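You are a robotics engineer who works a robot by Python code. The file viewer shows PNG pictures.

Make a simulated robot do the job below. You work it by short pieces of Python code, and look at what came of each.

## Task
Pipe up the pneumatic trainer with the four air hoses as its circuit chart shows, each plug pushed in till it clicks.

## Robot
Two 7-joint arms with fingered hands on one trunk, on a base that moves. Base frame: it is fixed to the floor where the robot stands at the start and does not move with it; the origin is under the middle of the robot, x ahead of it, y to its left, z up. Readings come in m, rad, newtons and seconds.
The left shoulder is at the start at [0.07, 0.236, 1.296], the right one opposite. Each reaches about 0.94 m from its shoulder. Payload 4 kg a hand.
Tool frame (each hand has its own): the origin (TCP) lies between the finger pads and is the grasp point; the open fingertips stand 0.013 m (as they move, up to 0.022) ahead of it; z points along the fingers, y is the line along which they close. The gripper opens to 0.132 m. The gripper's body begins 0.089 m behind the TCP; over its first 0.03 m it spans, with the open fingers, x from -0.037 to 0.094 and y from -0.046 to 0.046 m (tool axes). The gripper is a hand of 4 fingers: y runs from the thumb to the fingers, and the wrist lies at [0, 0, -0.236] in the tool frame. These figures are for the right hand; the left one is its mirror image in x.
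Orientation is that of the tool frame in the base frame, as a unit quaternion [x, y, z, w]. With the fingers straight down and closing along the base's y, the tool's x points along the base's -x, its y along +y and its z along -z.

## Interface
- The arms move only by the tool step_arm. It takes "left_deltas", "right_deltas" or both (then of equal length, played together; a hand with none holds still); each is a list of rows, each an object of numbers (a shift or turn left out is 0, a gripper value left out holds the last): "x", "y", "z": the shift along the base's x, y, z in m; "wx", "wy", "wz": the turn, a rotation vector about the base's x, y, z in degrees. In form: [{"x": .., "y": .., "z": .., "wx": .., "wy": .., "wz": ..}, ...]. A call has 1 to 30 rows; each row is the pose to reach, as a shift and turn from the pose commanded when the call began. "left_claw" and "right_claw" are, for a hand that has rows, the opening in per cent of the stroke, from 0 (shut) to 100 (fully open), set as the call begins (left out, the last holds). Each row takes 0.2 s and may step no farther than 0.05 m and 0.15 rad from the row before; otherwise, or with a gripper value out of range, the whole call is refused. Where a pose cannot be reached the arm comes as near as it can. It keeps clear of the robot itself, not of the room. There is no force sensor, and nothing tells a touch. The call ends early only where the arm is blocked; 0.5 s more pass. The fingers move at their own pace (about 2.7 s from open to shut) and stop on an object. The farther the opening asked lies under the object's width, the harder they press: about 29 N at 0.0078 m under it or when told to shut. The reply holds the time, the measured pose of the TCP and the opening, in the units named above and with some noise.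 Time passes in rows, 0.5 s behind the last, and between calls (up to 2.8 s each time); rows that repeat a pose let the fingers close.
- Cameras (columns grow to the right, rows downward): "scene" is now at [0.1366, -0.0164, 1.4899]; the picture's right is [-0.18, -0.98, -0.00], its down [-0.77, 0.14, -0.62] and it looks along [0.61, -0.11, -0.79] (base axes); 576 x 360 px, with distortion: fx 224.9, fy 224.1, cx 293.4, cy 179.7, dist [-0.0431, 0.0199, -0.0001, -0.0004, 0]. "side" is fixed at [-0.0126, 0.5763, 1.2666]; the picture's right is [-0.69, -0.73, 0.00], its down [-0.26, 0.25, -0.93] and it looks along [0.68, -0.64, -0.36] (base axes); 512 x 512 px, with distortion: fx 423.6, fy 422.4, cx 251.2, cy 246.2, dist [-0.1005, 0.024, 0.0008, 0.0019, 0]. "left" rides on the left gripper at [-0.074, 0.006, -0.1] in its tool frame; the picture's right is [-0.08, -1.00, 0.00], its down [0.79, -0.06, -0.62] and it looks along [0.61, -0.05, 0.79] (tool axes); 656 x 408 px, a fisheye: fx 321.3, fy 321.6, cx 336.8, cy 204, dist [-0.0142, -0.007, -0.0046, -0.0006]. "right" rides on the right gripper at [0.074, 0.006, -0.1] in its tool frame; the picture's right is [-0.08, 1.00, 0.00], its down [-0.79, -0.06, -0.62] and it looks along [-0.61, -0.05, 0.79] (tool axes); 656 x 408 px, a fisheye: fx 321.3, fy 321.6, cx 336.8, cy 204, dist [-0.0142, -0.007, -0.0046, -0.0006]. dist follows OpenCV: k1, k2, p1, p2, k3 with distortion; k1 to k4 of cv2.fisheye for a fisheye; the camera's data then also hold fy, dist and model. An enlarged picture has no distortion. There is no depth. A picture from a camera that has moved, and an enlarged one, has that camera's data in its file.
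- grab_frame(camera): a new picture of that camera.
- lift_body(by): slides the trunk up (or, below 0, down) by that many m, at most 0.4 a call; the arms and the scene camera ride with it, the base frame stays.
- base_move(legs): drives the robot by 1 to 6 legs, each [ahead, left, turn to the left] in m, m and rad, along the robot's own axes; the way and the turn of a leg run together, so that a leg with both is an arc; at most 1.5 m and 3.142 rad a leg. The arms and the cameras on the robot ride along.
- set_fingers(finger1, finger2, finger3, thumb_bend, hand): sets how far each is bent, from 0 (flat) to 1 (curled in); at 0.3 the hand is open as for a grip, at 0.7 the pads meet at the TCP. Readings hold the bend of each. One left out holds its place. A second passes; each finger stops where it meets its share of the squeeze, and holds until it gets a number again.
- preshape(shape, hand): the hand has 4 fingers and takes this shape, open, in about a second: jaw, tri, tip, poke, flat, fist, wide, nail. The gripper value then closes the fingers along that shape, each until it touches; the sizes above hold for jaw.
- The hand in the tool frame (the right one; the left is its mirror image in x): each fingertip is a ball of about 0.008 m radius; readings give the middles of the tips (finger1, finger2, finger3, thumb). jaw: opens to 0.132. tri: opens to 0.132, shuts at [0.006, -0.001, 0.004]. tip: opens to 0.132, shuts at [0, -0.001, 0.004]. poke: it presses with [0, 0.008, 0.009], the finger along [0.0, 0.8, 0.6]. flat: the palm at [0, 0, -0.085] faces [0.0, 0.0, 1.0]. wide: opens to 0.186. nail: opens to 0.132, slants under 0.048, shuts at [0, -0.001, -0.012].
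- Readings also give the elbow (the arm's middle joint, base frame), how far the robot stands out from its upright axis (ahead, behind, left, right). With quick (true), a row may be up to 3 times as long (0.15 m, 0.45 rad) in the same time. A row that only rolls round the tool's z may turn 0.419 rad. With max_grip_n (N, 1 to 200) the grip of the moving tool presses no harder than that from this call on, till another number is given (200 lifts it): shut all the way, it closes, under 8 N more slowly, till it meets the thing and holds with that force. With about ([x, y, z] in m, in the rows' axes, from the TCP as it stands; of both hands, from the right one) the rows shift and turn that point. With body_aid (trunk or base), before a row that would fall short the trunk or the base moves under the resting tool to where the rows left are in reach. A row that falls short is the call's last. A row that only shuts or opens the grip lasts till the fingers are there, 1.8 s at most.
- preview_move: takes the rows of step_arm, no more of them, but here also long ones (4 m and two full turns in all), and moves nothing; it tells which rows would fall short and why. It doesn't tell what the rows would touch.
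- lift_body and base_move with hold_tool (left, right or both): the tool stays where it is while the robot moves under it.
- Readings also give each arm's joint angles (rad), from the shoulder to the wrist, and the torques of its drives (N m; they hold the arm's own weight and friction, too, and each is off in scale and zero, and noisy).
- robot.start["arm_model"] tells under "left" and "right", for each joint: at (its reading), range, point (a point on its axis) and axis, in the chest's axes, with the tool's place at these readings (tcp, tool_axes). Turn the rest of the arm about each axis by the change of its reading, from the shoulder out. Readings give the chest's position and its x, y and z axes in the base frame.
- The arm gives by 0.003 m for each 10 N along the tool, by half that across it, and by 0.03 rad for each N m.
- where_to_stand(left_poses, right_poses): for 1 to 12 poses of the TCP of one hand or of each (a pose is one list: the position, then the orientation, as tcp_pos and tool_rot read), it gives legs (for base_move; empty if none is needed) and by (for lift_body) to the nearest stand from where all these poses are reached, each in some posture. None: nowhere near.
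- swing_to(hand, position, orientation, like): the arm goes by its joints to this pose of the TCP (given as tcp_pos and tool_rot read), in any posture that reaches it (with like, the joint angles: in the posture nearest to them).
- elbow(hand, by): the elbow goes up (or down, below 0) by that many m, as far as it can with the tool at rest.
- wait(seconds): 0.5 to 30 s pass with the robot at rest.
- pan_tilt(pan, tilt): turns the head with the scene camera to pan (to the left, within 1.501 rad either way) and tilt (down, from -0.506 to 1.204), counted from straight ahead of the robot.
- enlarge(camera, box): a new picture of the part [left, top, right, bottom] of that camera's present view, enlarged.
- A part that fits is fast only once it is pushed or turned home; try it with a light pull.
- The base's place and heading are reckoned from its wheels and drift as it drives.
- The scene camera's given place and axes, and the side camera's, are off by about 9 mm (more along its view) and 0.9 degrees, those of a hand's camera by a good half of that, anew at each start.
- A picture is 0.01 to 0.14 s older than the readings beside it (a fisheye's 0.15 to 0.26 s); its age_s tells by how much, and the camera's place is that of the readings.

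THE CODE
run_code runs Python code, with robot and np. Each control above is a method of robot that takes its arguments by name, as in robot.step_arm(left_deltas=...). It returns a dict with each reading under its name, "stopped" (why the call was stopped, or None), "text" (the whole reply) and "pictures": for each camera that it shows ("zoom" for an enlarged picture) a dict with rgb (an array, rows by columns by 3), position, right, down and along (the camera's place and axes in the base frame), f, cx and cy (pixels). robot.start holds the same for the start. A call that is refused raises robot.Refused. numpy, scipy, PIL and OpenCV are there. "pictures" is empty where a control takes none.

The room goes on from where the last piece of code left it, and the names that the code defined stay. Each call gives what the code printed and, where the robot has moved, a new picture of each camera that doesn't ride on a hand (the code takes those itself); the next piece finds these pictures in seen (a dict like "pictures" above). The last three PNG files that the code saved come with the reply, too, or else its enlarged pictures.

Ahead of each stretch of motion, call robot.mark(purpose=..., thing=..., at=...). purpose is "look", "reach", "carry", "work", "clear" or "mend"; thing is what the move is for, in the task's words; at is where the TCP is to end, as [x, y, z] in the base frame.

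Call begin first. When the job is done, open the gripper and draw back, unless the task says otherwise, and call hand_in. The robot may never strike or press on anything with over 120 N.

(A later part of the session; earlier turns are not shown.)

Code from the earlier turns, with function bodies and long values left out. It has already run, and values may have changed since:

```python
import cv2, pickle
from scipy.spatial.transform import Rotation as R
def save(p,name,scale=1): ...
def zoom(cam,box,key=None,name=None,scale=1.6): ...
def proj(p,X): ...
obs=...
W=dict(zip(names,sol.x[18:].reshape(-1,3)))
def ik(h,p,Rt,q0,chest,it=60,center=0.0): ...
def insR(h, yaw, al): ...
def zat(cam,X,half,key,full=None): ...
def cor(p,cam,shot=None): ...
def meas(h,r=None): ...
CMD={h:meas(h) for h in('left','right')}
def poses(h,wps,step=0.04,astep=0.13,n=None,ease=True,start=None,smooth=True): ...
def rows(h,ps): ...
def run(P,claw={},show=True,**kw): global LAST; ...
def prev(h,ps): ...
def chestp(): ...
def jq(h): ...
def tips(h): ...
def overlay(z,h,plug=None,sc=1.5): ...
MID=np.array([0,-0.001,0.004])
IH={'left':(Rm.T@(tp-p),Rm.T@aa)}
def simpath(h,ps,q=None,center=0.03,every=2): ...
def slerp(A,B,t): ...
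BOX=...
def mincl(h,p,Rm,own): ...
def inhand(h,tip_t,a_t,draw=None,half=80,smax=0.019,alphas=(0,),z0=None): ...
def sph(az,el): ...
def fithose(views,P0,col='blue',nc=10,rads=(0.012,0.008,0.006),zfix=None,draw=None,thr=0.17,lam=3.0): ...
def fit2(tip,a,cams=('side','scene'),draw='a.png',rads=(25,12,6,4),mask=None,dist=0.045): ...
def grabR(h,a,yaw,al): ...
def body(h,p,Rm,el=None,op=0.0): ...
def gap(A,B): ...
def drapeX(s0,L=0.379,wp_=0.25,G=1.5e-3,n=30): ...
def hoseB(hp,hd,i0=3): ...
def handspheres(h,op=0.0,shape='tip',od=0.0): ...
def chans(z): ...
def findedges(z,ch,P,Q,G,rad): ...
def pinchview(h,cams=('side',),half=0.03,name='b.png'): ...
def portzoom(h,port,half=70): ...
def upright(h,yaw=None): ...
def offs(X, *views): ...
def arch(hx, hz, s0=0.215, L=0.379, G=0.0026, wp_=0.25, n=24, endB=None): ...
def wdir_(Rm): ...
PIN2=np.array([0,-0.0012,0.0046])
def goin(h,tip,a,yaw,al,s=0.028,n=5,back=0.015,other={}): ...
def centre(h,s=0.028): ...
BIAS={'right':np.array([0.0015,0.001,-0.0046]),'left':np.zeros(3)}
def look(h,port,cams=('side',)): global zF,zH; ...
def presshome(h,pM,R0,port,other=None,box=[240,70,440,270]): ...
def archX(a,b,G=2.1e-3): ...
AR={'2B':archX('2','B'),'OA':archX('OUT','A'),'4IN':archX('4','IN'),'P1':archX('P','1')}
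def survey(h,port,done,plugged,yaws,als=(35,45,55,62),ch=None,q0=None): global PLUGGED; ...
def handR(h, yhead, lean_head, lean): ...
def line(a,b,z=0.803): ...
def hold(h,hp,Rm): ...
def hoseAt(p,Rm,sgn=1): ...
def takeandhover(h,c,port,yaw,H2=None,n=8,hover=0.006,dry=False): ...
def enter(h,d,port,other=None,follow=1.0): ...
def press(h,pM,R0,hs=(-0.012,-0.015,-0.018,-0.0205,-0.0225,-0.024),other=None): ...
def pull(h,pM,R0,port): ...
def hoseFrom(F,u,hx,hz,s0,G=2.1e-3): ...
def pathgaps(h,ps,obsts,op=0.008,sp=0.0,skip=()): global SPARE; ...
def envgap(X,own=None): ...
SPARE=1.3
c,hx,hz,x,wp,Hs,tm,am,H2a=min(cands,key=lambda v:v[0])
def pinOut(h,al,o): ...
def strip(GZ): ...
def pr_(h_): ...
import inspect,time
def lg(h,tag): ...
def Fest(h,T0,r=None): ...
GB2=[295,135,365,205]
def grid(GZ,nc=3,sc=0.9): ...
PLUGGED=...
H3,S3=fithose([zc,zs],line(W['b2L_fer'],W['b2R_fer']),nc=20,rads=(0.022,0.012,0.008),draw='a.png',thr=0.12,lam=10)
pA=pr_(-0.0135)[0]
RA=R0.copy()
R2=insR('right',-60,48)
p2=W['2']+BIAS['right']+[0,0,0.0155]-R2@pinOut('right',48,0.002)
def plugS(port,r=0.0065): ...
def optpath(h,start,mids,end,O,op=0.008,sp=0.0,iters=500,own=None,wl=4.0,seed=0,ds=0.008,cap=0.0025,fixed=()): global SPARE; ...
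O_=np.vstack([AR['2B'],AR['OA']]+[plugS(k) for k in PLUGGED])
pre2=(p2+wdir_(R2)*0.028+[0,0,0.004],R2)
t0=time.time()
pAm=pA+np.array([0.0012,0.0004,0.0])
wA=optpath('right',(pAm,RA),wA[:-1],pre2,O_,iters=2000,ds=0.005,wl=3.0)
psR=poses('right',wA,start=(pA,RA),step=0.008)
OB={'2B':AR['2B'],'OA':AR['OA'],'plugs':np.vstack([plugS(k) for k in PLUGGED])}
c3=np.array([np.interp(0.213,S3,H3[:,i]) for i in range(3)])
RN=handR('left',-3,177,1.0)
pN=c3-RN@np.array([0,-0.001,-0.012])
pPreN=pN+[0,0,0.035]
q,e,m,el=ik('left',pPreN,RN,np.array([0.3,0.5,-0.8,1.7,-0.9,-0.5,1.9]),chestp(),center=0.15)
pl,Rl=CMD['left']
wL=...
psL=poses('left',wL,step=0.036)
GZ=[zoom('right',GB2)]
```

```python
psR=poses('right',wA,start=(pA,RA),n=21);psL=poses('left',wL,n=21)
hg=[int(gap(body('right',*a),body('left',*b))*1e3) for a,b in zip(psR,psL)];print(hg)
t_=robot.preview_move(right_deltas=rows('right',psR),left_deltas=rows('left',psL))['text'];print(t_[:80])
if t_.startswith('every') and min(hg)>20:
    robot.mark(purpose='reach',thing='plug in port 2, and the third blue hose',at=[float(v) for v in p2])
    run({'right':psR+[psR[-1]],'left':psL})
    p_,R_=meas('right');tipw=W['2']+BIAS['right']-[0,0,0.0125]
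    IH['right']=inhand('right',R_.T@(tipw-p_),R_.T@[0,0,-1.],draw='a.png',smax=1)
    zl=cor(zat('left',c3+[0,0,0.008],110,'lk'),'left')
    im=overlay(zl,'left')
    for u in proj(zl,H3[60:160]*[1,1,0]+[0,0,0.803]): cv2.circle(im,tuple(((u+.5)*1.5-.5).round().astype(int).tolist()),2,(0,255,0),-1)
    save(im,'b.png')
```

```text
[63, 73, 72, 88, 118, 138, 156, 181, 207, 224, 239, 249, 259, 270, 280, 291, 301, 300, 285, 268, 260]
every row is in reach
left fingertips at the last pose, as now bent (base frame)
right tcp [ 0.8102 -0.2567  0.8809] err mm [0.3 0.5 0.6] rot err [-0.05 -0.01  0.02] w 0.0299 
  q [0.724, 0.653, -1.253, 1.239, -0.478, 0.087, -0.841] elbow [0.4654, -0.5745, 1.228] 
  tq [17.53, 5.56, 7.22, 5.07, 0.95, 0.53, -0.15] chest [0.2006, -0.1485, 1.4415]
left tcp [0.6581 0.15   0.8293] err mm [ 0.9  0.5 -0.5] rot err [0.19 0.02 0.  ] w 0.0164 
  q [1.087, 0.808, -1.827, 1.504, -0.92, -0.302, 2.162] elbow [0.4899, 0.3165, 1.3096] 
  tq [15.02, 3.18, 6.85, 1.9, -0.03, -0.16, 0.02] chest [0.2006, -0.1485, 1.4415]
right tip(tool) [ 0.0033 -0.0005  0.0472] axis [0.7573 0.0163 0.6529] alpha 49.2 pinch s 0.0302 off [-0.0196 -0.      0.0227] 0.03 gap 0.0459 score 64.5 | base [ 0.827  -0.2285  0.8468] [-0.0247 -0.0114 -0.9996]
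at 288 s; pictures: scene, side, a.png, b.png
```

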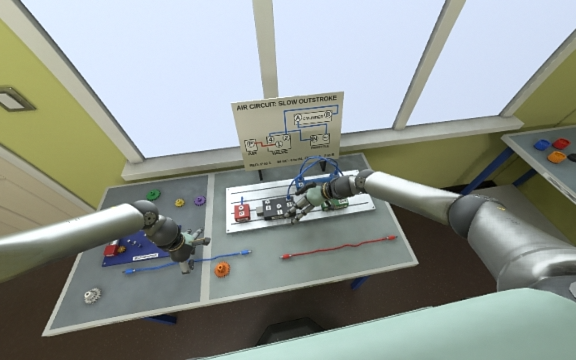

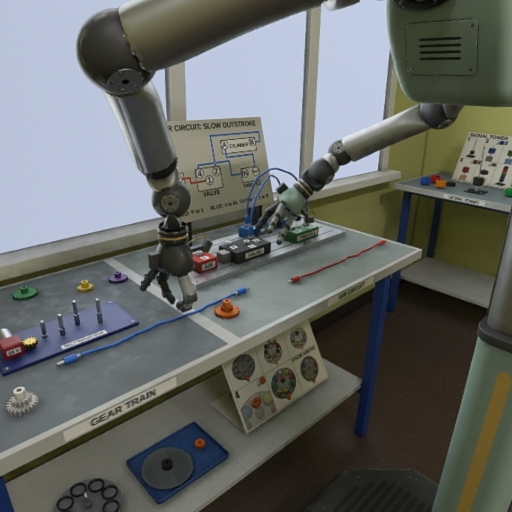

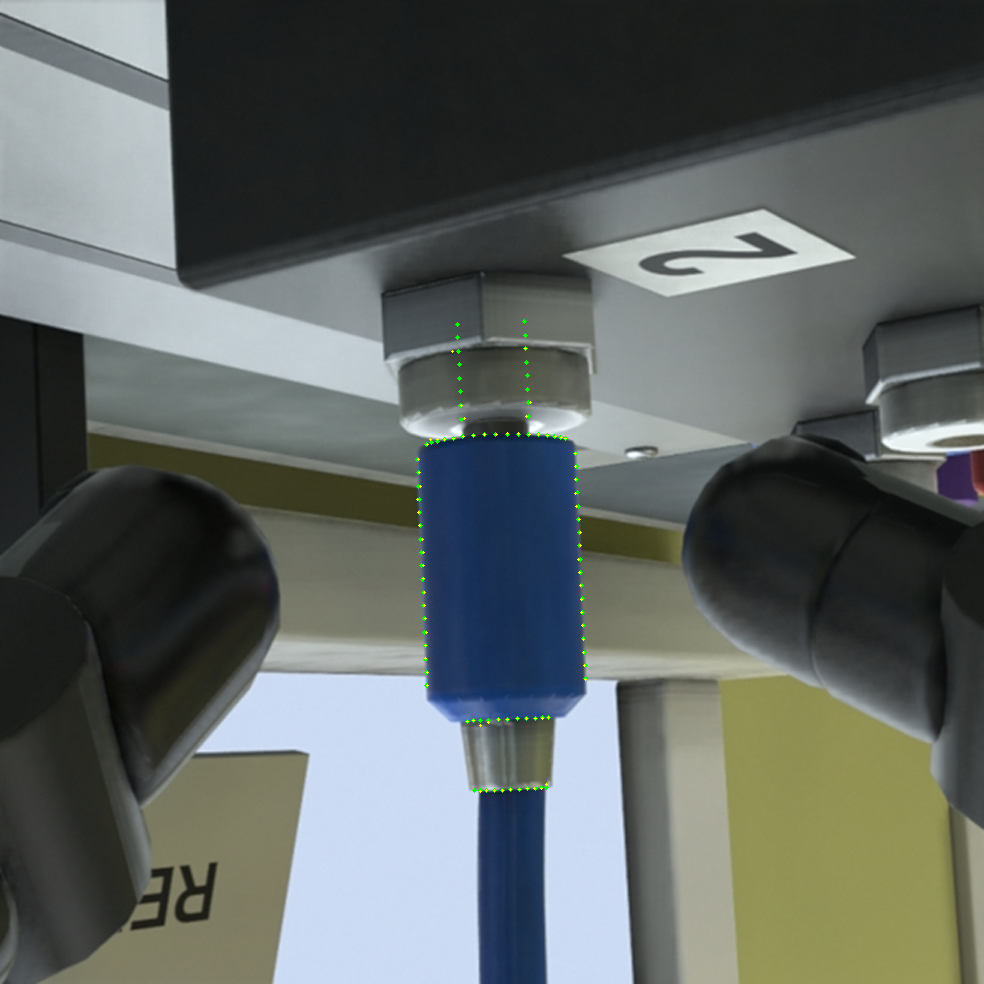

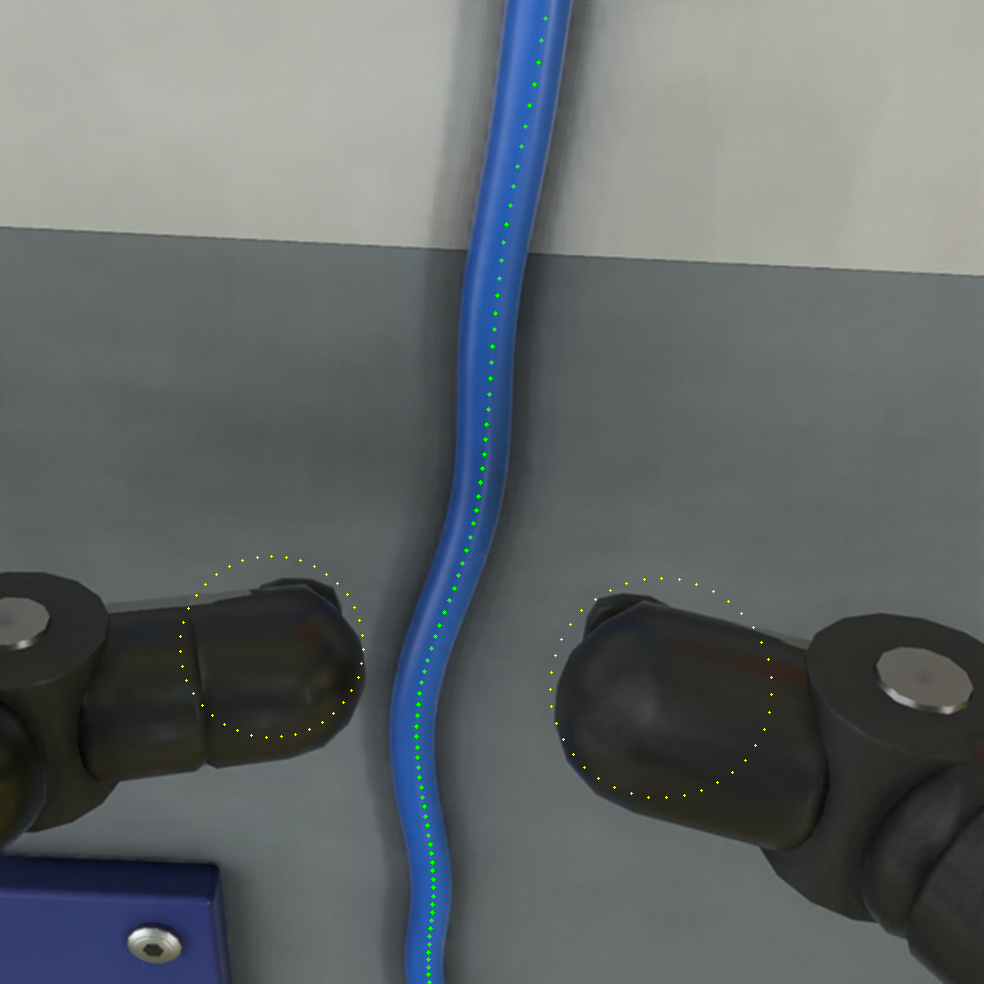

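```python
Hh,Sh=fithose([zl],H3[92:132]*[1,1,0]+[0,0,0.803],nc=6,zfix=0.803,thr=0.12);print(Hh[::20])
i_=np.argmin(np.abs(Hh[:,1]-0.1496));c3=np.r_[Hh[i_,:2],0.8068];dv=Hh[i_+15]-Hh[i_-15];yh=np.degrees(np.arctan2(dv[1],dv[0]))+90;print(c3,yh)
yh=float(np.clip(yh,-6,2));RN=handR('left',yh,yh+180,1.0);pN=c3-RN@np.array([0,-0.001,-0.012])
tt,at=IH['right'];p0,R0=CMD['right'];c_=tt-at*0.028-pinOut('right',48,0.0023);pG=p0+R0@c_;print(pG)
psR=poses('right',[(pG,R0)],n=4);pathgaps('right',psR,{'2B':AR['2B'],'OA':AR['OA']},skip=('port2',))
run({'right':psR+[psR[-1]],'left':poses('left',[(pN,RN)],n=4)});tips('left')
IH['right']=inhand('right',tt-c_,at,draw='a.png',smax=1)
save(zoom('left',[270,120,400,250]),'b.png',1.0)
```

```text
used [80] rms 0.06
[[0.6638 0.1864 0.803 ]
 [0.6624 0.1791 0.803 ]
 [0.6607 0.1718 0.803 ]
 [0.6587 0.1645 0.803 ]
 [0.657  0.1571 0.803 ]
 [0.6563 0.1497 0.803 ]
 [0.6563 0.1422 0.803 ]
 [0.6562 0.1347 0.803 ]
 [0.6559 0.1273 0.803 ]
 [0.655  0.1198 0.803 ]]
[0.6563 0.1497 0.8068] -2.4225314907805426
[ 0.8239 -0.2332  0.8773]
2B [23, 19, 16, 16]
OA [43, 40, 38, 37]
right clear: [('valve', 15, 'f2', 3), ('port1', 19, 'f2', 3), ('thr', 25, 'cam', 2), ('cyl', 34, 'th', 3), ('portIN', 36, 'cam', 2)]
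right tcp [ 0.8222 -0.2339  0.877 ] err mm [-1.7 -0.7 -0.3] rot err [-0.05 -0.01  0.02] w 0.0299 
  q [0.749, 0.581, -1.26, 1.171, -0.483, 0.08, -0.843] elbow [0.482, -0.5488, 1.2207] 
  tq [18.64, 4.11, 7.24, 5.38, 0.95, 0.52, -0.16] chest [0.1995, -0.1488, 1.4408]
left tcp [0.6585 0.15   0.796 ] err mm [0.9 0.4 1.2] rot err [ 0.02 -0.13 -0.01] w 0.0172 
  q [1.025, 0.759, -1.831, 1.4, -0.852, -0.291, 2.117] elbow [0.4943, 0.3031, 1.2922] 
  tq [13.73, 2.99, 5.1, 1.68, 0.2, 0.1, 0.01] chest [0.1995, -0.1488, 1.4408]
tool [[-0.023, 0.1018, -0.012], [-0.0008, 0.0172, -0.0107], [0.0232, 0.1018, -0.0122], [-0.0004, -0.0181, -0.0124]] [0.02, 0.71, 0.01, 0.54]
base [[0.759, 0.1227, 0.81], [0.6754, 0.1485, 0.807], [0.7609, 0.1689, 0.8102], [0.6402, 0.1504, 0.808]]
right tip(tool) [ 0.0196 -0.      0.0259] axis [0.7592 0.0179 0.6506] alpha 49.4 pinch s 0.0287 off [-0.0021  0.0004  0.0025] 0.0033 gap 0.0459 score 61.5 | base [ 0.8253 -0.2286  0.845 ] [-0.0276 -0.0132 -0.9995]
at 290 s; pictures: scene, side, a.png, b.png
```

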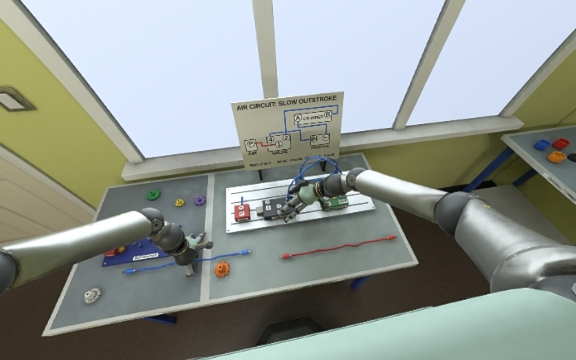

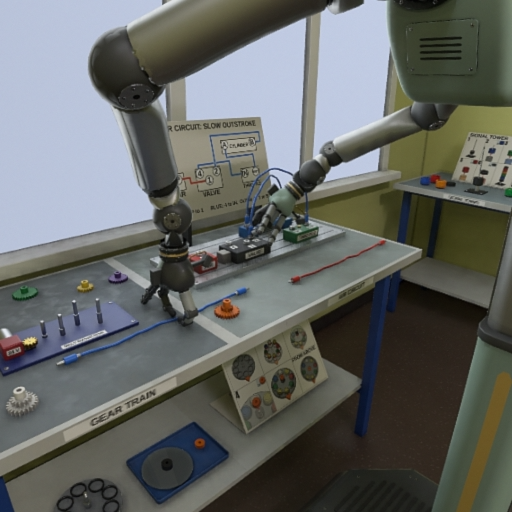

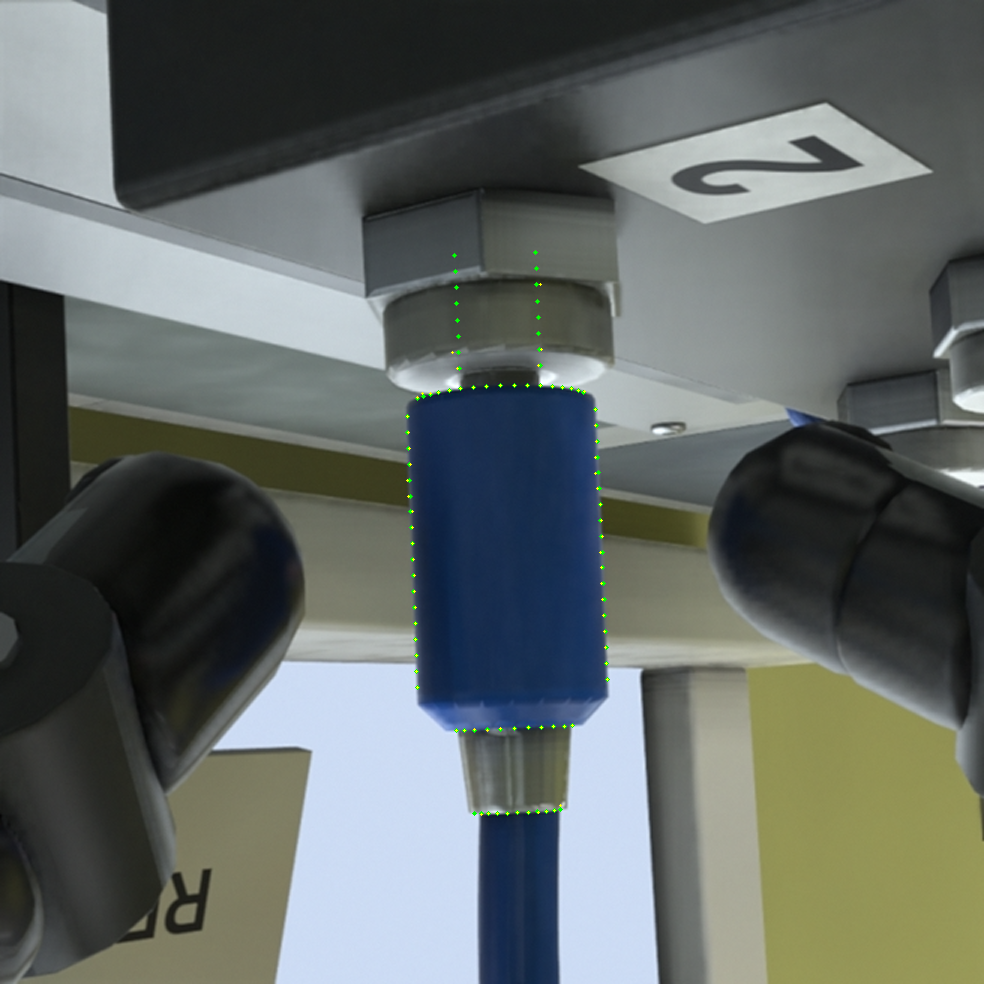

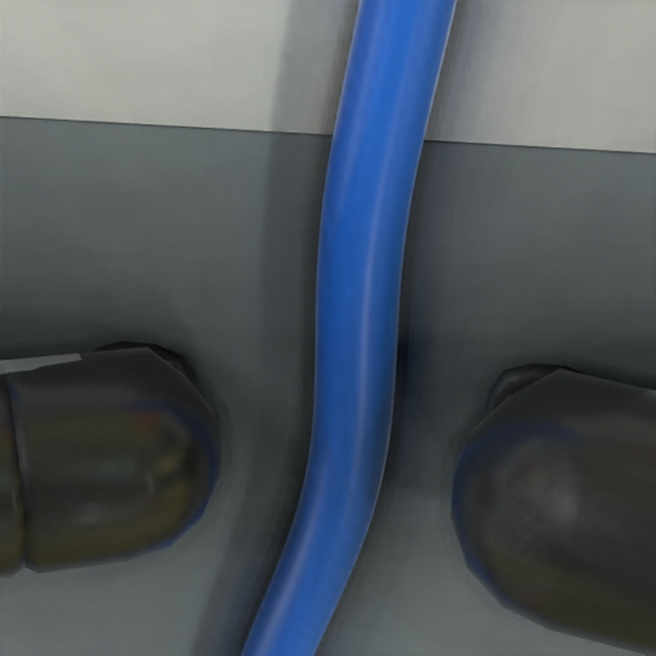

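```python
tt,at=IH['right'];p0,R0=CMD['right'];c_=tt-at*0.028-pinOut('right',48,0.0022);print(c_*1e3);pG=p0+R0@c_*0.9
run({'right':[(pG,R0)]*5,'left':[(pN,RN)]*5},{'right':0,'left':0});tips('left');tips('right')
IH['right']=inhand('right',tt-c_,at,draw='a.png')
save(zoom('left',[270,120,400,250]),'b.png',1.0)
```

```text
[-0.139   0.2793  1.4741]
right tcp [ 0.8242 -0.2325  0.8762] err mm [ 0.  -0.3 -0.3] rot err [-0.05 -0.01  0.02] w 0.0098 
  q [0.749, 0.574, -1.262, 1.161, -0.482, 0.082, -0.845] elbow [0.479, -0.5481, 1.2229] 
  tq [18.43, 3.71, 7.18, 5.77, 0.81, 0.77, -0.12] chest [0.2, -0.1491, 1.4406]
left tcp [0.659  0.1485 0.797 ] err mm [ 1.4 -1.1  2.2] rot err [ 0.02 -0.13 -0.01] w 0.0019 
  q [1.026, 0.759, -1.829, 1.398, -0.852, -0.29, 2.117] elbow [0.4943, 0.3031, 1.2922] 
  tq [13.17, 4.13, 4.97, 1.02, 0.05, -0.26, 0.01] chest [0.2, -0.1491, 1.4406]
tool [[-0.023, 0.1012, -0.011], [-0.0003, 0.0074, -0.0103], [0.0234, 0.1005, -0.0106], [0.0006, -0.011, -0.0138]] [0.03, 0.75, 0.04, 0.9]
base [[0.7589, 0.1212, 0.81], [0.6662, 0.1479, 0.8074], [0.7602, 0.1676, 0.8096], [0.6478, 0.1496, 0.8106]]
tool [[0.0229, 0.0986, -0.0072], [0.0002, 0.0117, 0.0041], [-0.023, 0.0956, -0.0066], [-0.0001, -0.0127, 0.0028]] [0.06, 0.68, 0.08, 0.67]
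base [[0.7285, -0.2011, 0.864], [0.8155, -0.2241, 0.8733], [0.7466, -0.1756, 0.8976], [0.8363, -0.237, 0.8744]]
right tip(tool) [0.019  0.0001 0.0239] axis [0.7538 0.0178 0.6569] alpha 48.9 pinch s 0.0278 off [-0.0019  0.0001  0.0022] 0.0029 gap 0.0244 score 42.0 | base [ 0.8267 -0.2281  0.8461] [-0.0234 -0.006  -0.9997]
at 291 s; pictures: scene, side, a.png, b.png
```

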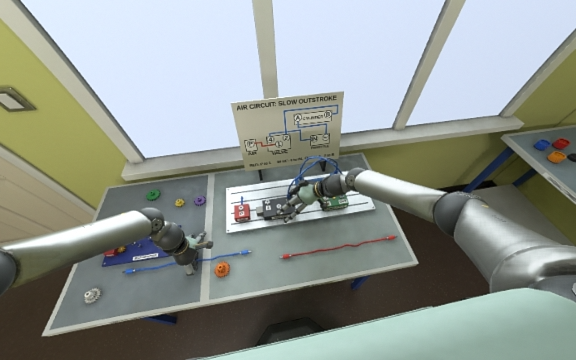

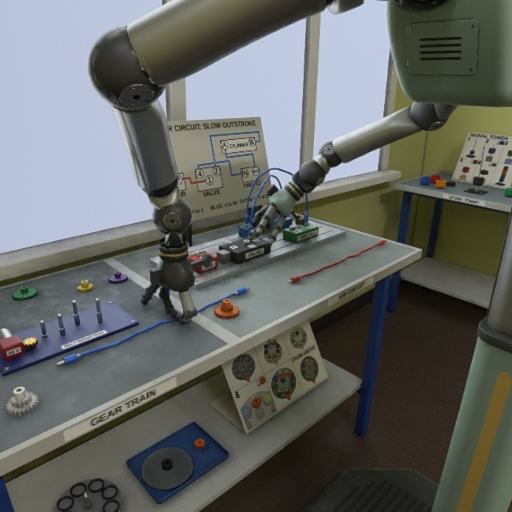

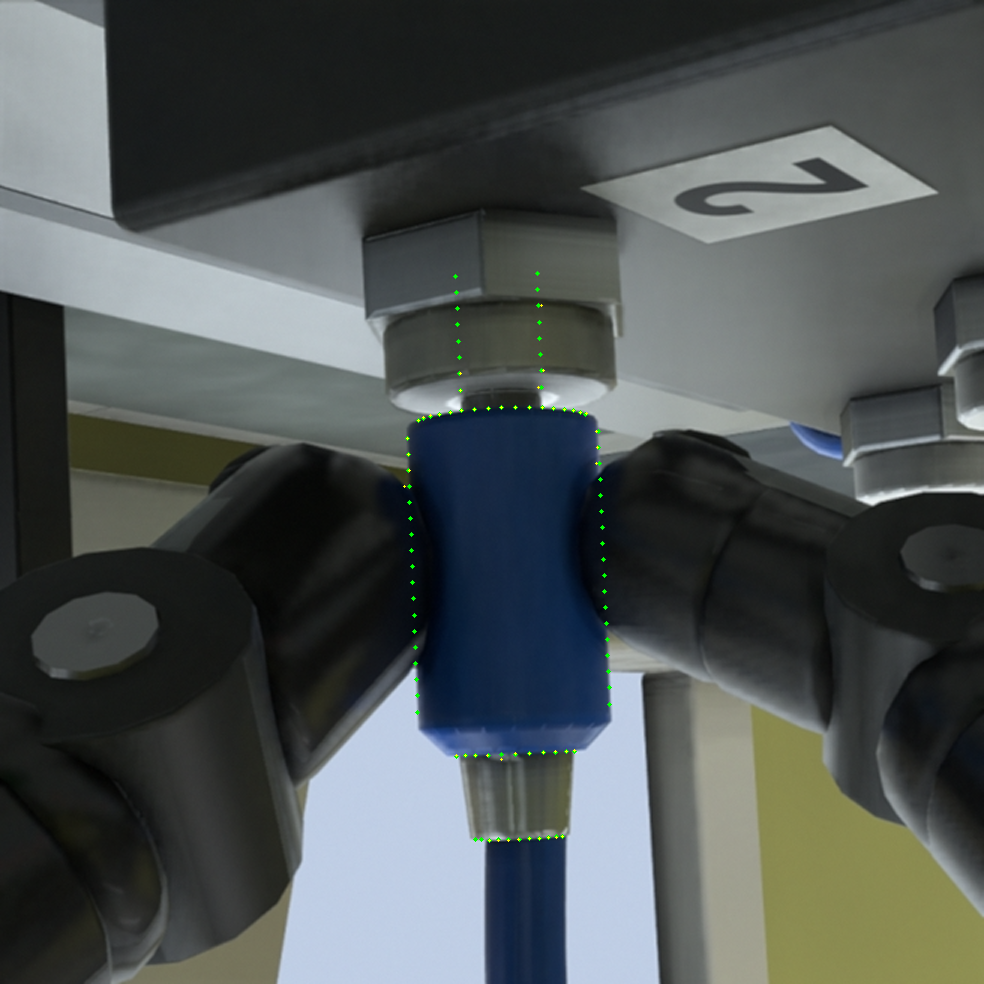

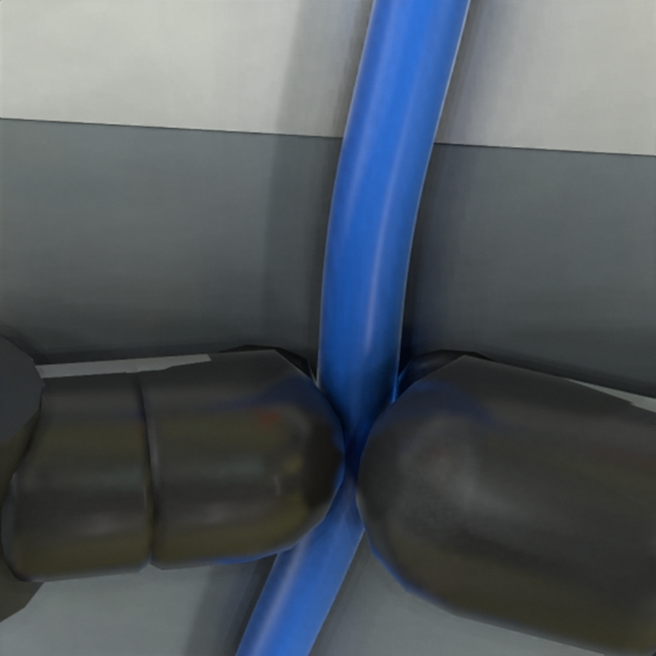

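```python
R0=CMD['right'][1];wd=wdir_(R0);pM=pG+[0,0,0.0122]
robot.mark(purpose='work',thing='plug in port 2, press home',at=[float(v) for v in pG-[0,0,0.0015]])
run({'right':[pr_(h_) for h_ in (-0.016,-0.020,-0.0235,-0.026,-0.026)],'left':[(pN+[0,0,dz],RN) for dz in (0.004,0.010,0.017,0.024,0.028)]});tips('left')
z1=zoom('right',[285,125,385,225]);z2=zoom('left',[270,120,400,250]);grid([z1,z2],2,1.0)
save(cor(zat('side',c3+[0,0,0.02],30,'sk'),'side'),'b.png',1.2)
```

```text
right tcp [ 0.8252 -0.2324  0.8724] err mm [1.6 0.8 9.7] rot err [ 0.37 -0.41  0.25] w 0.0102 
  q [0.745, 0.56, -1.264, 1.124, -0.469, 0.112, -0.862] elbow [0.4835, -0.5447, 1.2218] 
  tq [9.57, 5.28, 1.15, 0.68, -1.13, -1.88, -0.18] chest [0.1974, -0.1471, 1.4409]
left tcp [0.657  0.1495 0.8233] err mm [-0.6 -0.1  0.5] rot err [ 0.02 -0.13 -0.01] w 0.0005 
  q [1.077, 0.796, -1.834, 1.477, -0.899, -0.295, 2.157] elbow [0.4945, 0.3144, 1.3066] 
  tq [15.34, 3.4, 6.37, 1.96, 0.03, -0.07, 0.0] chest [0.1974, -0.1471, 1.4409]
tool [[-0.0233, 0.0818, 0.0023], [-0.0003, 0.0074, -0.0103], [0.0234, 0.0921, -0.003], [0.0006, -0.011, -0.0138]] [0.22, 0.75, 0.12, 0.89]
base [[0.7378, 0.1228, 0.8226], [0.6642, 0.1489, 0.8337], [0.7499, 0.169, 0.8281], [0.6458, 0.1506, 0.8369]]
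at 293 s; pictures: scene, side, a.png, b.png
```

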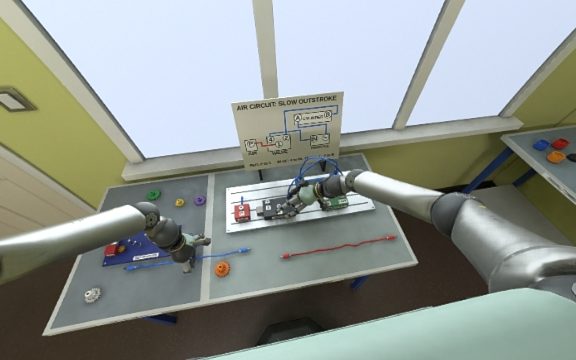

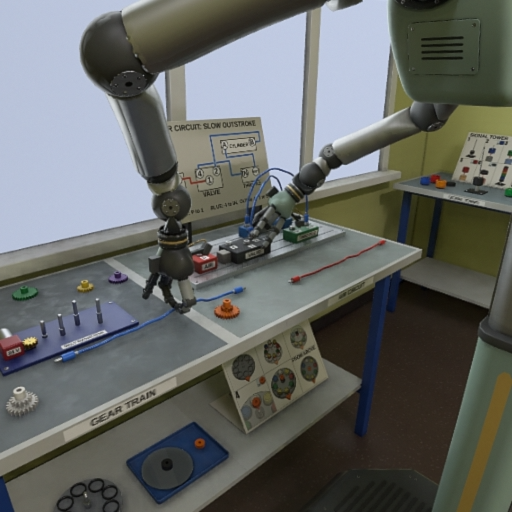

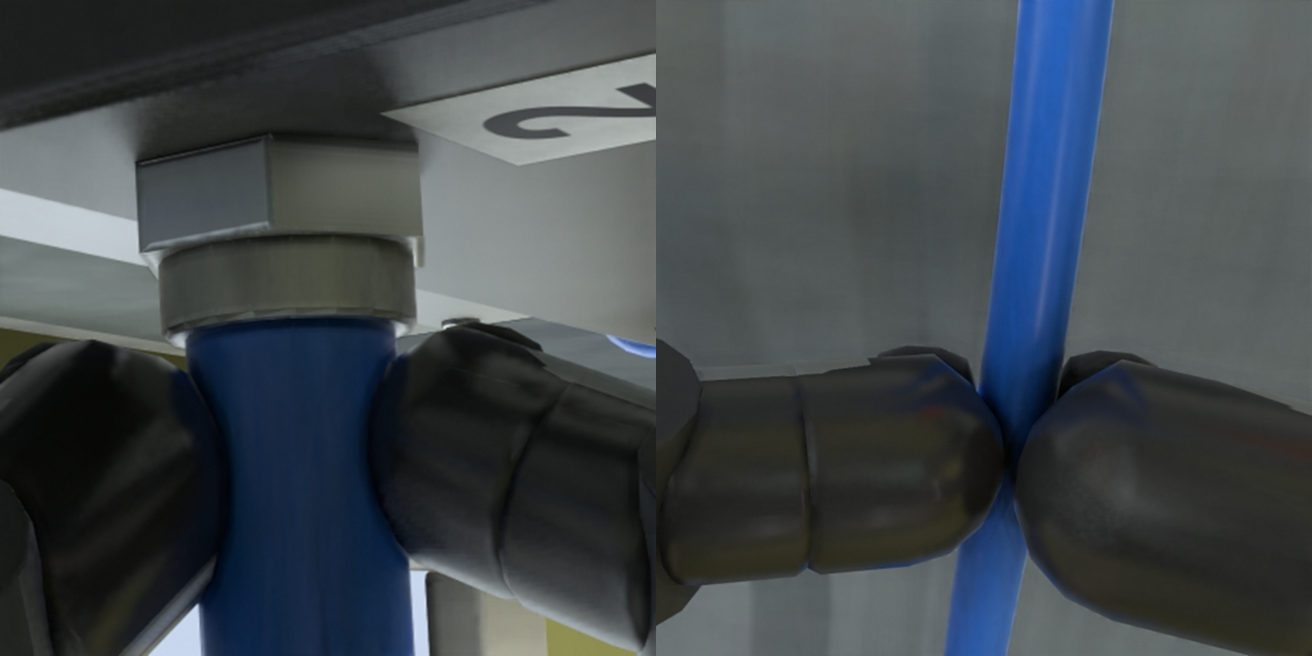

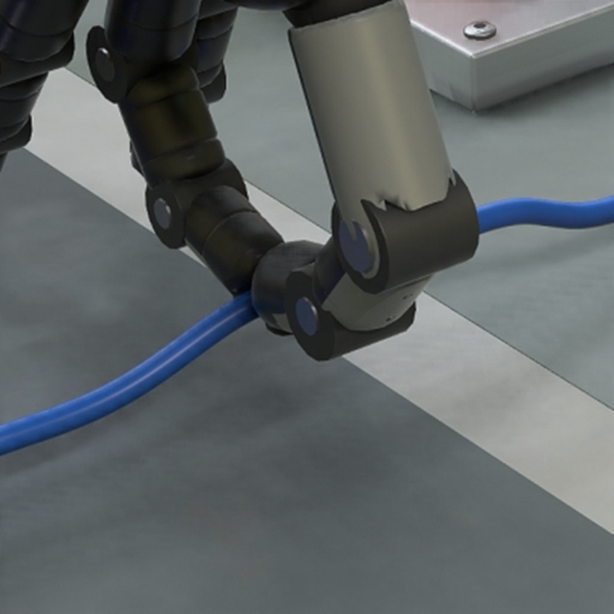

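```python
F4=W['4']+[0,0,0.03];u4=sph(-103,0);R4=handR('left',-15,165,33)
hp4=F4+u4*0.124+[0,0,0.197];H1=hold('left',hp4,R4);H2=hold('left',F4+u4*0.097+[0,0,0.188],R4)
qL,e,m,elL=ik('left',*H2,jq('left'),chestp(),center=0.15);print(qL.round(2),e,m,elL)
Hs,tm,am=hoseFrom(F4,u4,0.097,0.188,0.213);print(tm,am,'hose-arch',gap(Hs,AR['2B']),gap(Hs,AR['OA']),'left-arch',gap(body('left',*H2,elL),AR['2B']))
dx,dz=drapeX(0.213,G=2.1e-3)
Hd=hoseAt(*H1);print(Hd[0],Hd[-1],gap(Hd,AR['2B']),gap(Hd,AR['OA']))
for al in (35,42,48,55):
    out=[]
    for yaw in (-60,-45,-30,-15,0,15,30,45):
        RI=insR('right',yaw,al);pI=W['4']+[0,0,0.011]-RI@MID
        q,e,m,el=ik('right',pI,RI,jq('right'),chestp(),center=0.15)
        g=[]
        for sp in (0,1.3):
            SPARE=sp;Bd=body('right',pI,RI,el,op=0.008*(sp==0));g.append((mincl('right',pI,RI,'4'),gap(Bd,AR['2B']),gap(Bd,Hs[4:]),gap(Bd,body('left',*H2,elL))))
        g=np.min(g,0)*1e3
        out.append('%d:%d/%d,%d,%d/%s'%(yaw,*g,('%.2f'%m) if e<1e-3 else 'X'))
    print(al,'  '.join(out))
SPARE=1.3
print('IN')
for al in (35,42,48,55):
    out=[]
    for yaw in (-45,-30,-15,0,15,30,45):
        RI=insR('right',yaw,al);pI=W['IN']+[0,0,0.011]-RI@MID
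        q,e,m,el=ik('right',pI,RI,jq('right'),chestp(),center=0.15)
        g=[]
        for sp in (0,1.3):
            SPARE=sp;Bd=body('right',pI,RI,el,op=0.008*(sp==0));g.append((mincl('right',pI,RI,'IN'),gap(Bd,AR['OA']),gap(Bd,AR['4IN'][:-4]),gap(Bd,AR['2B'])))
        g=np.min(g,0)*1e3
        out.append('%d:%d/%d,%d,%d/%s'%(yaw,*g,('%.2f'%m) if e<1e-3 else 'X'))
    print(al,'  '.join(out))
SPARE=1.3
```

```text
[ 1.18  0.09 -1.33  1.42 -1.28 -0.88  2.35] 8.057286316430776e-05 0.1886296934977818 [0.5888 0.0907 1.3155]
[ 0.772  -0.3778  0.9524] [-0.1093 -0.4736 -0.8739] hose-arch 0.0732933197496014 0.07147995977059819 left-arch 0.08486663232065687
[ 0.7693 -0.3721  0.8722  0.006 ] [ 0.831  -0.1422  0.9375  0.006 ] 0.07330423405992284 0.07482296237833051
35 -60:13/8,-15,-29/0.73  -45:8/17,0,-36/0.74  -30:6/12,4,-22/0.72  -15:2/16,11,3/0.66  0:1/27,17,32/0.58  15:1/36,23,48/0.47  30:9/46,29,52/0.34  45:13/57,34,50/0.20
42 -60:13/6,-7,-4/0.77  -45:5/11,4,-7/0.79  -30:6/9,15,1/0.76  -15:0/17,23,24/0.68  0:0/28,29,51/0.58  15:-1/37,35,72/0.46  30:10/47,35,75/0.31  45:13/58,36,59/0.15
48 -60:13/5,-1,18/0.80  -45:3/7,15,17/0.81  -30:6/8,26,24/0.77  -15:-1/18,34,44/0.69  0:-2/29,35,69/0.57  15:-3/38,35,89/0.42  30:9/49,36,91/0.27  45:13/59,36,62/0.09
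55 -60:7/-1,3,39/0.81  -45:1/3,30,44/0.82  -30:5/6,36,52/0.77  -15:-2/19,36,68/0.67  0:-3/30,36,84/0.53  15:-7/39,36,100/0.37  30:6/50,36,105/0.21  45:13/59,37,67/X
IN
35 -45:5/-6,33,80/0.86  -30:1/-7,32,77/0.96  -15:2/0,28,54/0.99  0:7/10,23,40/0.96  15:13/19,18,44/0.96  30:13/30,10,41/0.77  45:13/28,1,52/0.62
42 -45:1/-9,33,83/0.99  -30:-1/-10,33,78/1.04  -15:0/0,33,57/0.96  0:7/11,32,41/0.93  15:13/20,27,42/0.96  30:13/31,22,42/0.81  45:13/30,14,51/0.64
48 -45:-2/-12,34,84/1.10  -30:-4/-10,33,80/1.04  -15:-1/2,33,59/0.96  0:8/12,33,42/0.94  15:13/21,33,41/0.98  30:13/32,31,44/0.75  45:13/31,25,50/0.61
55 -45:-6/-8,34,85/1.22  -30:-7/-7,34,82/1.08  -15:0/3,33,62/0.99  0:9/13,33,43/0.98  15:13/23,33,40/0.79  30:13/33,33,46/0.49  45:13/32,33,51/0.38
at 293 s; pictures: none, as the robot has not moved
```

```python
u4=sph(-105,0);R4=handR('left',-17,163,32)
hp4=F4+u4*0.124+[0,0,0.197];H1=hold('left',hp4,R4);H2=hold('left',F4+u4*0.097+[0,0,0.188],R4)
qL,e,m,elL=ik('left',*H1,jq('left'),chestp(),center=0.15);print(qL.round(2),e,m,elL)
Hd=hoseAt(*H1,sgn=-1);print(Hd[0],Hd[-1],gap(Hd,AR['2B']),gap(Hd,AR['OA']))
tg=hp4-u4*0.127-[0,0,0.201];ag=np.r_[-u4[:2]*0.2,-0.98]
for yaw,al in ((-30,48),(-30,55),(28,42),(33,45)):
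    RG_=grabR('right',ag,yaw,al);pG_=tg-ag*0.028-RG_@PIN2
    q,e,m,el=ik('right',pG_,RG_,jq('right'),chestp(),center=0.15);SPARE=0;Bd=body('right',pG_,RG_,el,op=0.008);SPARE=1.3
    print(yaw,al,q.round(2),round(m,2),el.round(2),'left',gap(Bd,body('left',*H1,elL)).round(3),'hose',gap(Bd,Hd[5:]).round(3),'arch',gap(Bd,AR['2B']).round(3),envgap(Bd).round(3))
wps=[hold('left',[0.660,0.148,0.92],handR('left',-4,176,3)),hold('left',[0.675,0.14,1.02],handR('left',-10,170,11)),hold('left',[0.745,0.06,1.10],handR('left',-15,165,24)),hold('left',[0.79,-0.12,1.115],handR('left',-17,163,30)),H1]
psC=poses('left',wps,step=0.022,astep=0.06);print(len(psC));q_=simpath('left',psC,every=3);prev('left',psC)
for i in range(8,len(psC),2):
    Hs=hoseAt(*psC[i],sgn=-1);print(i,Hs[0,:3].round(3),Hs[-1,:3].round(3),round(gap(Hs,AR['2B'])*1e3),round(envgap(Hs)*1e3))
```

```text
[ 1.25  0.03 -1.39  1.39 -1.29 -0.8   2.4 ] 7.98546113188982e-05 0.1754446055064498 [0.5956 0.0699 1.3366]
[ 0.8269 -0.1557  0.8722  0.006 ] [ 0.7573 -0.3833  0.9375  0.006 ] 0.054356513127288904 0.06678351638176626
-30 48 [ 0.47  0.45 -1.08  1.44 -0.06 -0.4  -0.65] 0.85 [ 0.42 -0.51  1.16] left 0.023 hose 0.014 arch 0.008 0.027
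-30 55 [ 0.4   0.43 -1.07  1.41  0.09 -0.28 -0.74] 0.83 [ 0.41 -0.5   1.15] left 0.038 hose 0.015 arch 0.007 0.023
28 42 [ 0.58  0.09 -1.22  1.26  0.43 -1.26 -0.25] 0.49 [ 0.46 -0.38  1.16] left 0.06 hose 0.014 arch 0.046 0.041
33 45 [ 0.61  0.03 -1.29  1.17  0.58 -1.31 -0.26] 0.44 [ 0.47 -0.36  1.16] left 0.067 hose 0.015 arch 0.05 0.041
32
0 [ 1.07  0.81 -1.79  1.5  -0.94 -0.31  2.15] e 0.0 m 0.53 [0.49 0.32 1.31]
3 [ 1.11  0.9  -1.67  1.67 -1.09 -0.35  2.21] e 0.0 m 0.37 [0.48 0.34 1.33]
6 [ 1.19  0.99 -1.62  1.85 -1.18 -0.37  2.25] e 0.0 m 0.29 [0.47 0.36 1.36]
9 [ 1.29  1.05 -1.58  1.99 -1.23 -0.37  2.26] e 0.0 m 0.24 [0.46 0.38 1.39]
12 [ 1.39  1.   -1.57  2.02 -1.23 -0.37  2.3 ] e 0.0 m 0.23 [0.47 0.37 1.4 ]
15 [ 1.44  0.91 -1.58  2.01 -1.2  -0.42  2.32] e 0.0 m 0.27 [0.5  0.34 1.41]
18 [ 1.47  0.74 -1.6   1.94 -1.2  -0.46  2.41] e 0.0 m 0.26 [0.54 0.3  1.41]
21 [ 1.49  0.57 -1.62  1.85 -1.21 -0.5   2.48] e 0.0 m 0.26 [0.57 0.25 1.41]
24 [ 1.48  0.4  -1.62  1.76 -1.22 -0.54  2.54] e 0.0 m 0.25 [0.59 0.2  1.41]
27 [ 1.46  0.23 -1.61  1.62 -1.23 -0.58  2.57] e 0.0 m 0.24 [0.61 0.14 1.4 ]
30 [ 1.39  0.06 -1.58  1.44 -1.21 -0.65  2.53] e 0.0 m 0.25 [0.61 0.08 1.38]
31 [ 1.37  0.03 -1.57  1.41 -1.21 -0.67  2.51] e 0.0 m 0.25 [0.61 0.07 1.37]
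every row is in reach
left fingertips at the last pose, as now bent (base frame): [[0.859, -0.307, 1.128], [0.799, -0.264, 1.099], [0.878, -0.264, 1.137], [0.783, -0.259, 1.091]]
8 [0.69  0.252 0.793] [0.652 0.017 0.858] 294 -6
10 [0.711 0.239 0.83 ] [0.664 0.005 0.895] 276 14
12 [0.736 0.215 0.857] [ 0.684 -0.017  0.922] 247 39
14 [0.763 0.185 0.877] [ 0.704 -0.045  0.943] 215 67
16 [0.783 0.148 0.887] [ 0.72  -0.082  0.952] 178 81
18 [0.798 0.107 0.892] [ 0.733 -0.122  0.957] 140 86
20 [0.81  0.066 0.895] [ 0.743 -0.163  0.961] 106 80
22 [0.818 0.023 0.897] [ 0.75  -0.205  0.963] 79 52
24 [ 0.823 -0.02   0.898] [ 0.754 -0.247  0.963] 70 31
26 [ 0.825 -0.063  0.894] [ 0.755 -0.29   0.959] 73 30
28 [ 0.826 -0.105  0.886] [ 0.757 -0.332  0.951] 79 30
30 [ 0.827 -0.146  0.875] [ 0.757 -0.374  0.94 ] 64 7
at 293 s; pictures: scene, side
```

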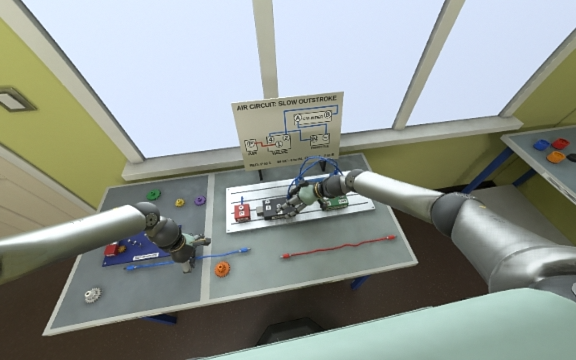

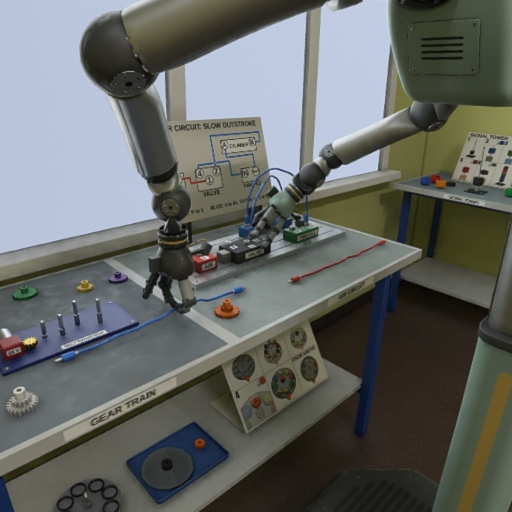

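```python
R0=CMD['right'][1];p2n=pM+[0,0,-0.0148]
RW=insR('right',28,43);pW=np.array([0.665,-0.085,0.905])
wR=[(p2n+wd*0.026+[0,0,0.008],R0),(np.array([0.765,-0.265,0.905]),insR('right',-45,47)),(np.array([0.69,-0.19,0.91]),insR('right',-8,45)),(pW,RW)]
psR=poses('right',wR,start=(p2n,R0),n=15);pathgaps('right',psR,{'2B':AR['2B'],'OA':AR['OA'],'plugs':np.vstack([plugS(k) for k in PLUGGED])},skip=('port2',))
psR=[pr_(-0.020),(p2n,R0)]+[(p2n,R0)]*3+psR
l1=[(pN+[0,0,dz],RN) for dz in np.linspace(0.036,0.10,9)]
wl2=[hold('left',[0.658,0.148,0.96],handR('left',-4,176,4)),hold('left',[0.672,0.135,1.065],handR('left',-9,171,13))]
psL=l1+poses('left',wl2,start=l1[-1],n=11)
print([int(gap(body('right',*a),body('left',*b))*1e3) for a,b in zip(psR,psL)])
t_=robot.preview_move(right_deltas=rows('right',psR),left_deltas=rows('left',psL))['text'];print(t_[:200])
Hs=hoseAt(*psL[-1],sgn=-1);print(Hs[0],Hs[-1],gap(Hs,body('right',pW,RW)))
```

```text
2B [20, 31, 45, 58, 69, 80, 91, 104, 116, 129, 142, 157, 172, 188, 195]
OA [41, 67, 92, 108, 123, 145, 170, 197, 220, 235, 251, 267, 283, 300, 307]
plugs [14, 28, 44, 58, 69, 79, 91, 103, 116, 127, 141, 155, 170, 186, 193]
right clear: [('valve', 17, 'th', 0), ('thr', 27, 'cam', 0), ('port1', 34, 'f2', 0), ('portIN', 37, 'cam', 0), ('cyl', 39, 'th', 0)]
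[245, 245, 247, 249, 251, 264, 263, 257, 251, 241, 230, 220, 211, 203, 195, 175, 147, 120, 99, 91]
every row is in reach
left fingertips at the last pose, as now bent (base frame): [[0.751, 0.099, 1.077], [0.679, 0.134, 1.073], [0.767, 0.143, 1.084], [0.662, 0.137, 1.071]]
right fingertips at the l
[0.6895 0.2457 0.848  0.006 ] [0.6523 0.0105 0.9134 0.006 ] 0.003997431609022644
at 293 s; pictures: scene, side
```

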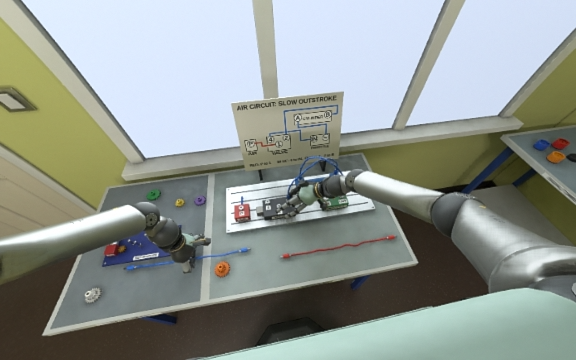

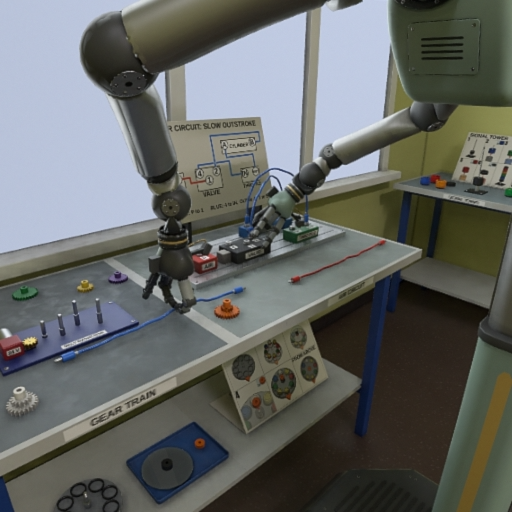

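```python
RW=insR('right',-8,45);pW=np.array([0.675,-0.21,0.905])
wR=[(p2n+wd*0.026+[0,0,0.008],R0),(np.array([0.76,-0.262,0.905]),insR('right',-42,47)),(pW,RW)]
psR1=[(p2n,R0)]*3+poses('right',wR,start=(p2n,R0),n=12)
l1=[(pN+[0,0,dz],RN) for dz in np.linspace(0.036,0.10,9)]
wl2=[hold('left',[0.658,0.148,0.96],handR('left',-4,176,4)),hold('left',[0.675,0.138,1.06],handR('left',-9,171,13))]
psL1=l1[3:]+poses('left',wl2,start=l1[-1],n=10)
def smoothp(h,wps,n,start=None,k=0.85):
    t=np.linspace(0,1,n+1)[1:];u=(t-np.sin(2*np.pi*t)/(2*np.pi)*k)
    full=poses(h,wps,n=300,ease=False,start=start);return [full[max(int(round(v*300))-1,0)] for v in u]
wl3=[hold('left',[0.755,0.085,1.108],handR('left',-14,166,24)),hold('left',[0.792,-0.09,1.115],handR('left',-17,163,30)),H1]
psL2=smoothp('left',wl3,26,start=psL1[-1],k=0.75)
RP=grabR('right',ag,28,43);pP=tg-ag*0.028-RP@PIN2+wdir_(RP)*0.06+[0,0,0.002]
psR2=[(pW,RW)]*18+poses('right',[(np.array([0.705,-0.135,0.912]),slerp(RW,RP,0.6)),(pP,RP)],start=(pW,RW),n=9)
SPARE=0
print([int(gap(hoseAt(*b,sgn=-1),body('right',*a,op=0.008))*1e3) for a,b in zip(psR2,psL2)])
print([int(gap(body('left',*b),body('right',*a,op=0.008))*1e3) for a,b in zip(psR2,psL2)])
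print([int(envgap(hoseAt(*b,sgn=-1))*1e3) for b in psL2]);print([int(np.linalg.norm(a[0]-b[0])*1e3) for a,b in zip(psL2[1:],psL2)])
SPARE=1.3
g_=gap(hoseAt(*psL1[-1],sgn=-1),body('right',pW,RW));print(g_)
if g_>0.03:
    robot.mark(purpose='carry',thing='third blue hose',at=[float(v) for v in H1[0]])
    run({'right':[pr_(-0.021),pr_(-0.0165),(p2n,R0)],'left':l1[:3]},show=False);z1=zoom('right',[285,125,385,225])
    run({'right':psR1,'left':psL1},{'right':22});tips('left')
    z2=zoom('left',[270,120,400,250]);grid([z1,z2],2,1.0)
```

```text
[106, 104, 101, 98, 95, 91, 88, 84, 77, 69, 66, 72, 85, 86, 82, 79, 79, 84, 102, 127, 120, 111, 103, 94, 80, 62]
[255, 254, 254, 254, 254, 254, 254, 252, 245, 231, 218, 204, 192, 181, 170, 151, 134, 122, 109, 101, 100, 102, 104, 103, 99, 94]
[29, 26, 21, 18, 18, 24, 34, 49, 69, 87, 89, 90, 85, 66, 47, 30, 25, 29, 31, 27, 17, 10, 7, 6, 5, 4]
[4, 7, 9, 10, 15, 17, 21, 23, 27, 27, 31, 31, 31, 31, 27, 27, 23, 21, 17, 15, 10, 9, 7, 4, 4]
0.12796525275117415
right tcp [ 0.6758 -0.2106  0.9048] err mm [ 0.8 -0.6 -0.2] rot err [-0.21  0.08 -0.02] w 0.0308 
  q [0.333, 0.557, -1.414, 1.859, 0.717, -1.028, -0.922] elbow [0.3712, -0.5418, 1.1478] 
  tq [9.16, 0.96, 4.31, 8.32, 0.77, 0.5, -0.19] chest [0.1989, -0.1489, 1.4389]
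left tcp [0.6788 0.1385 1.0563] err mm [0.8 1.  0.7] rot err [ 0.21 -0.05 -0.04] w 0.0005 
  q [1.438, 1.089, -1.66, 2.086, -1.26, -0.326, 2.363] elbow [0.4507, 0.3799, 1.4107] 
  tq [14.09, 1.06, 8.45, 1.12, 0.21, -0.23, 0.07] chest [0.1989, -0.1489, 1.4389]
tool [[-0.0233, 0.0818, 0.0023], [-0.0003, 0.0074, -0.0103], [0.0235, 0.0823, 0.0014], [0.0006, -0.011, -0.0138]] [0.22, 0.75, 0.23, 0.89]
base [[0.7544, 0.1028, 1.0724], [0.6836, 0.1374, 1.068], [0.762, 0.149, 1.0736], [0.6652, 0.1412, 1.0673]]
at 299 s; pictures: scene, side, a.png
```

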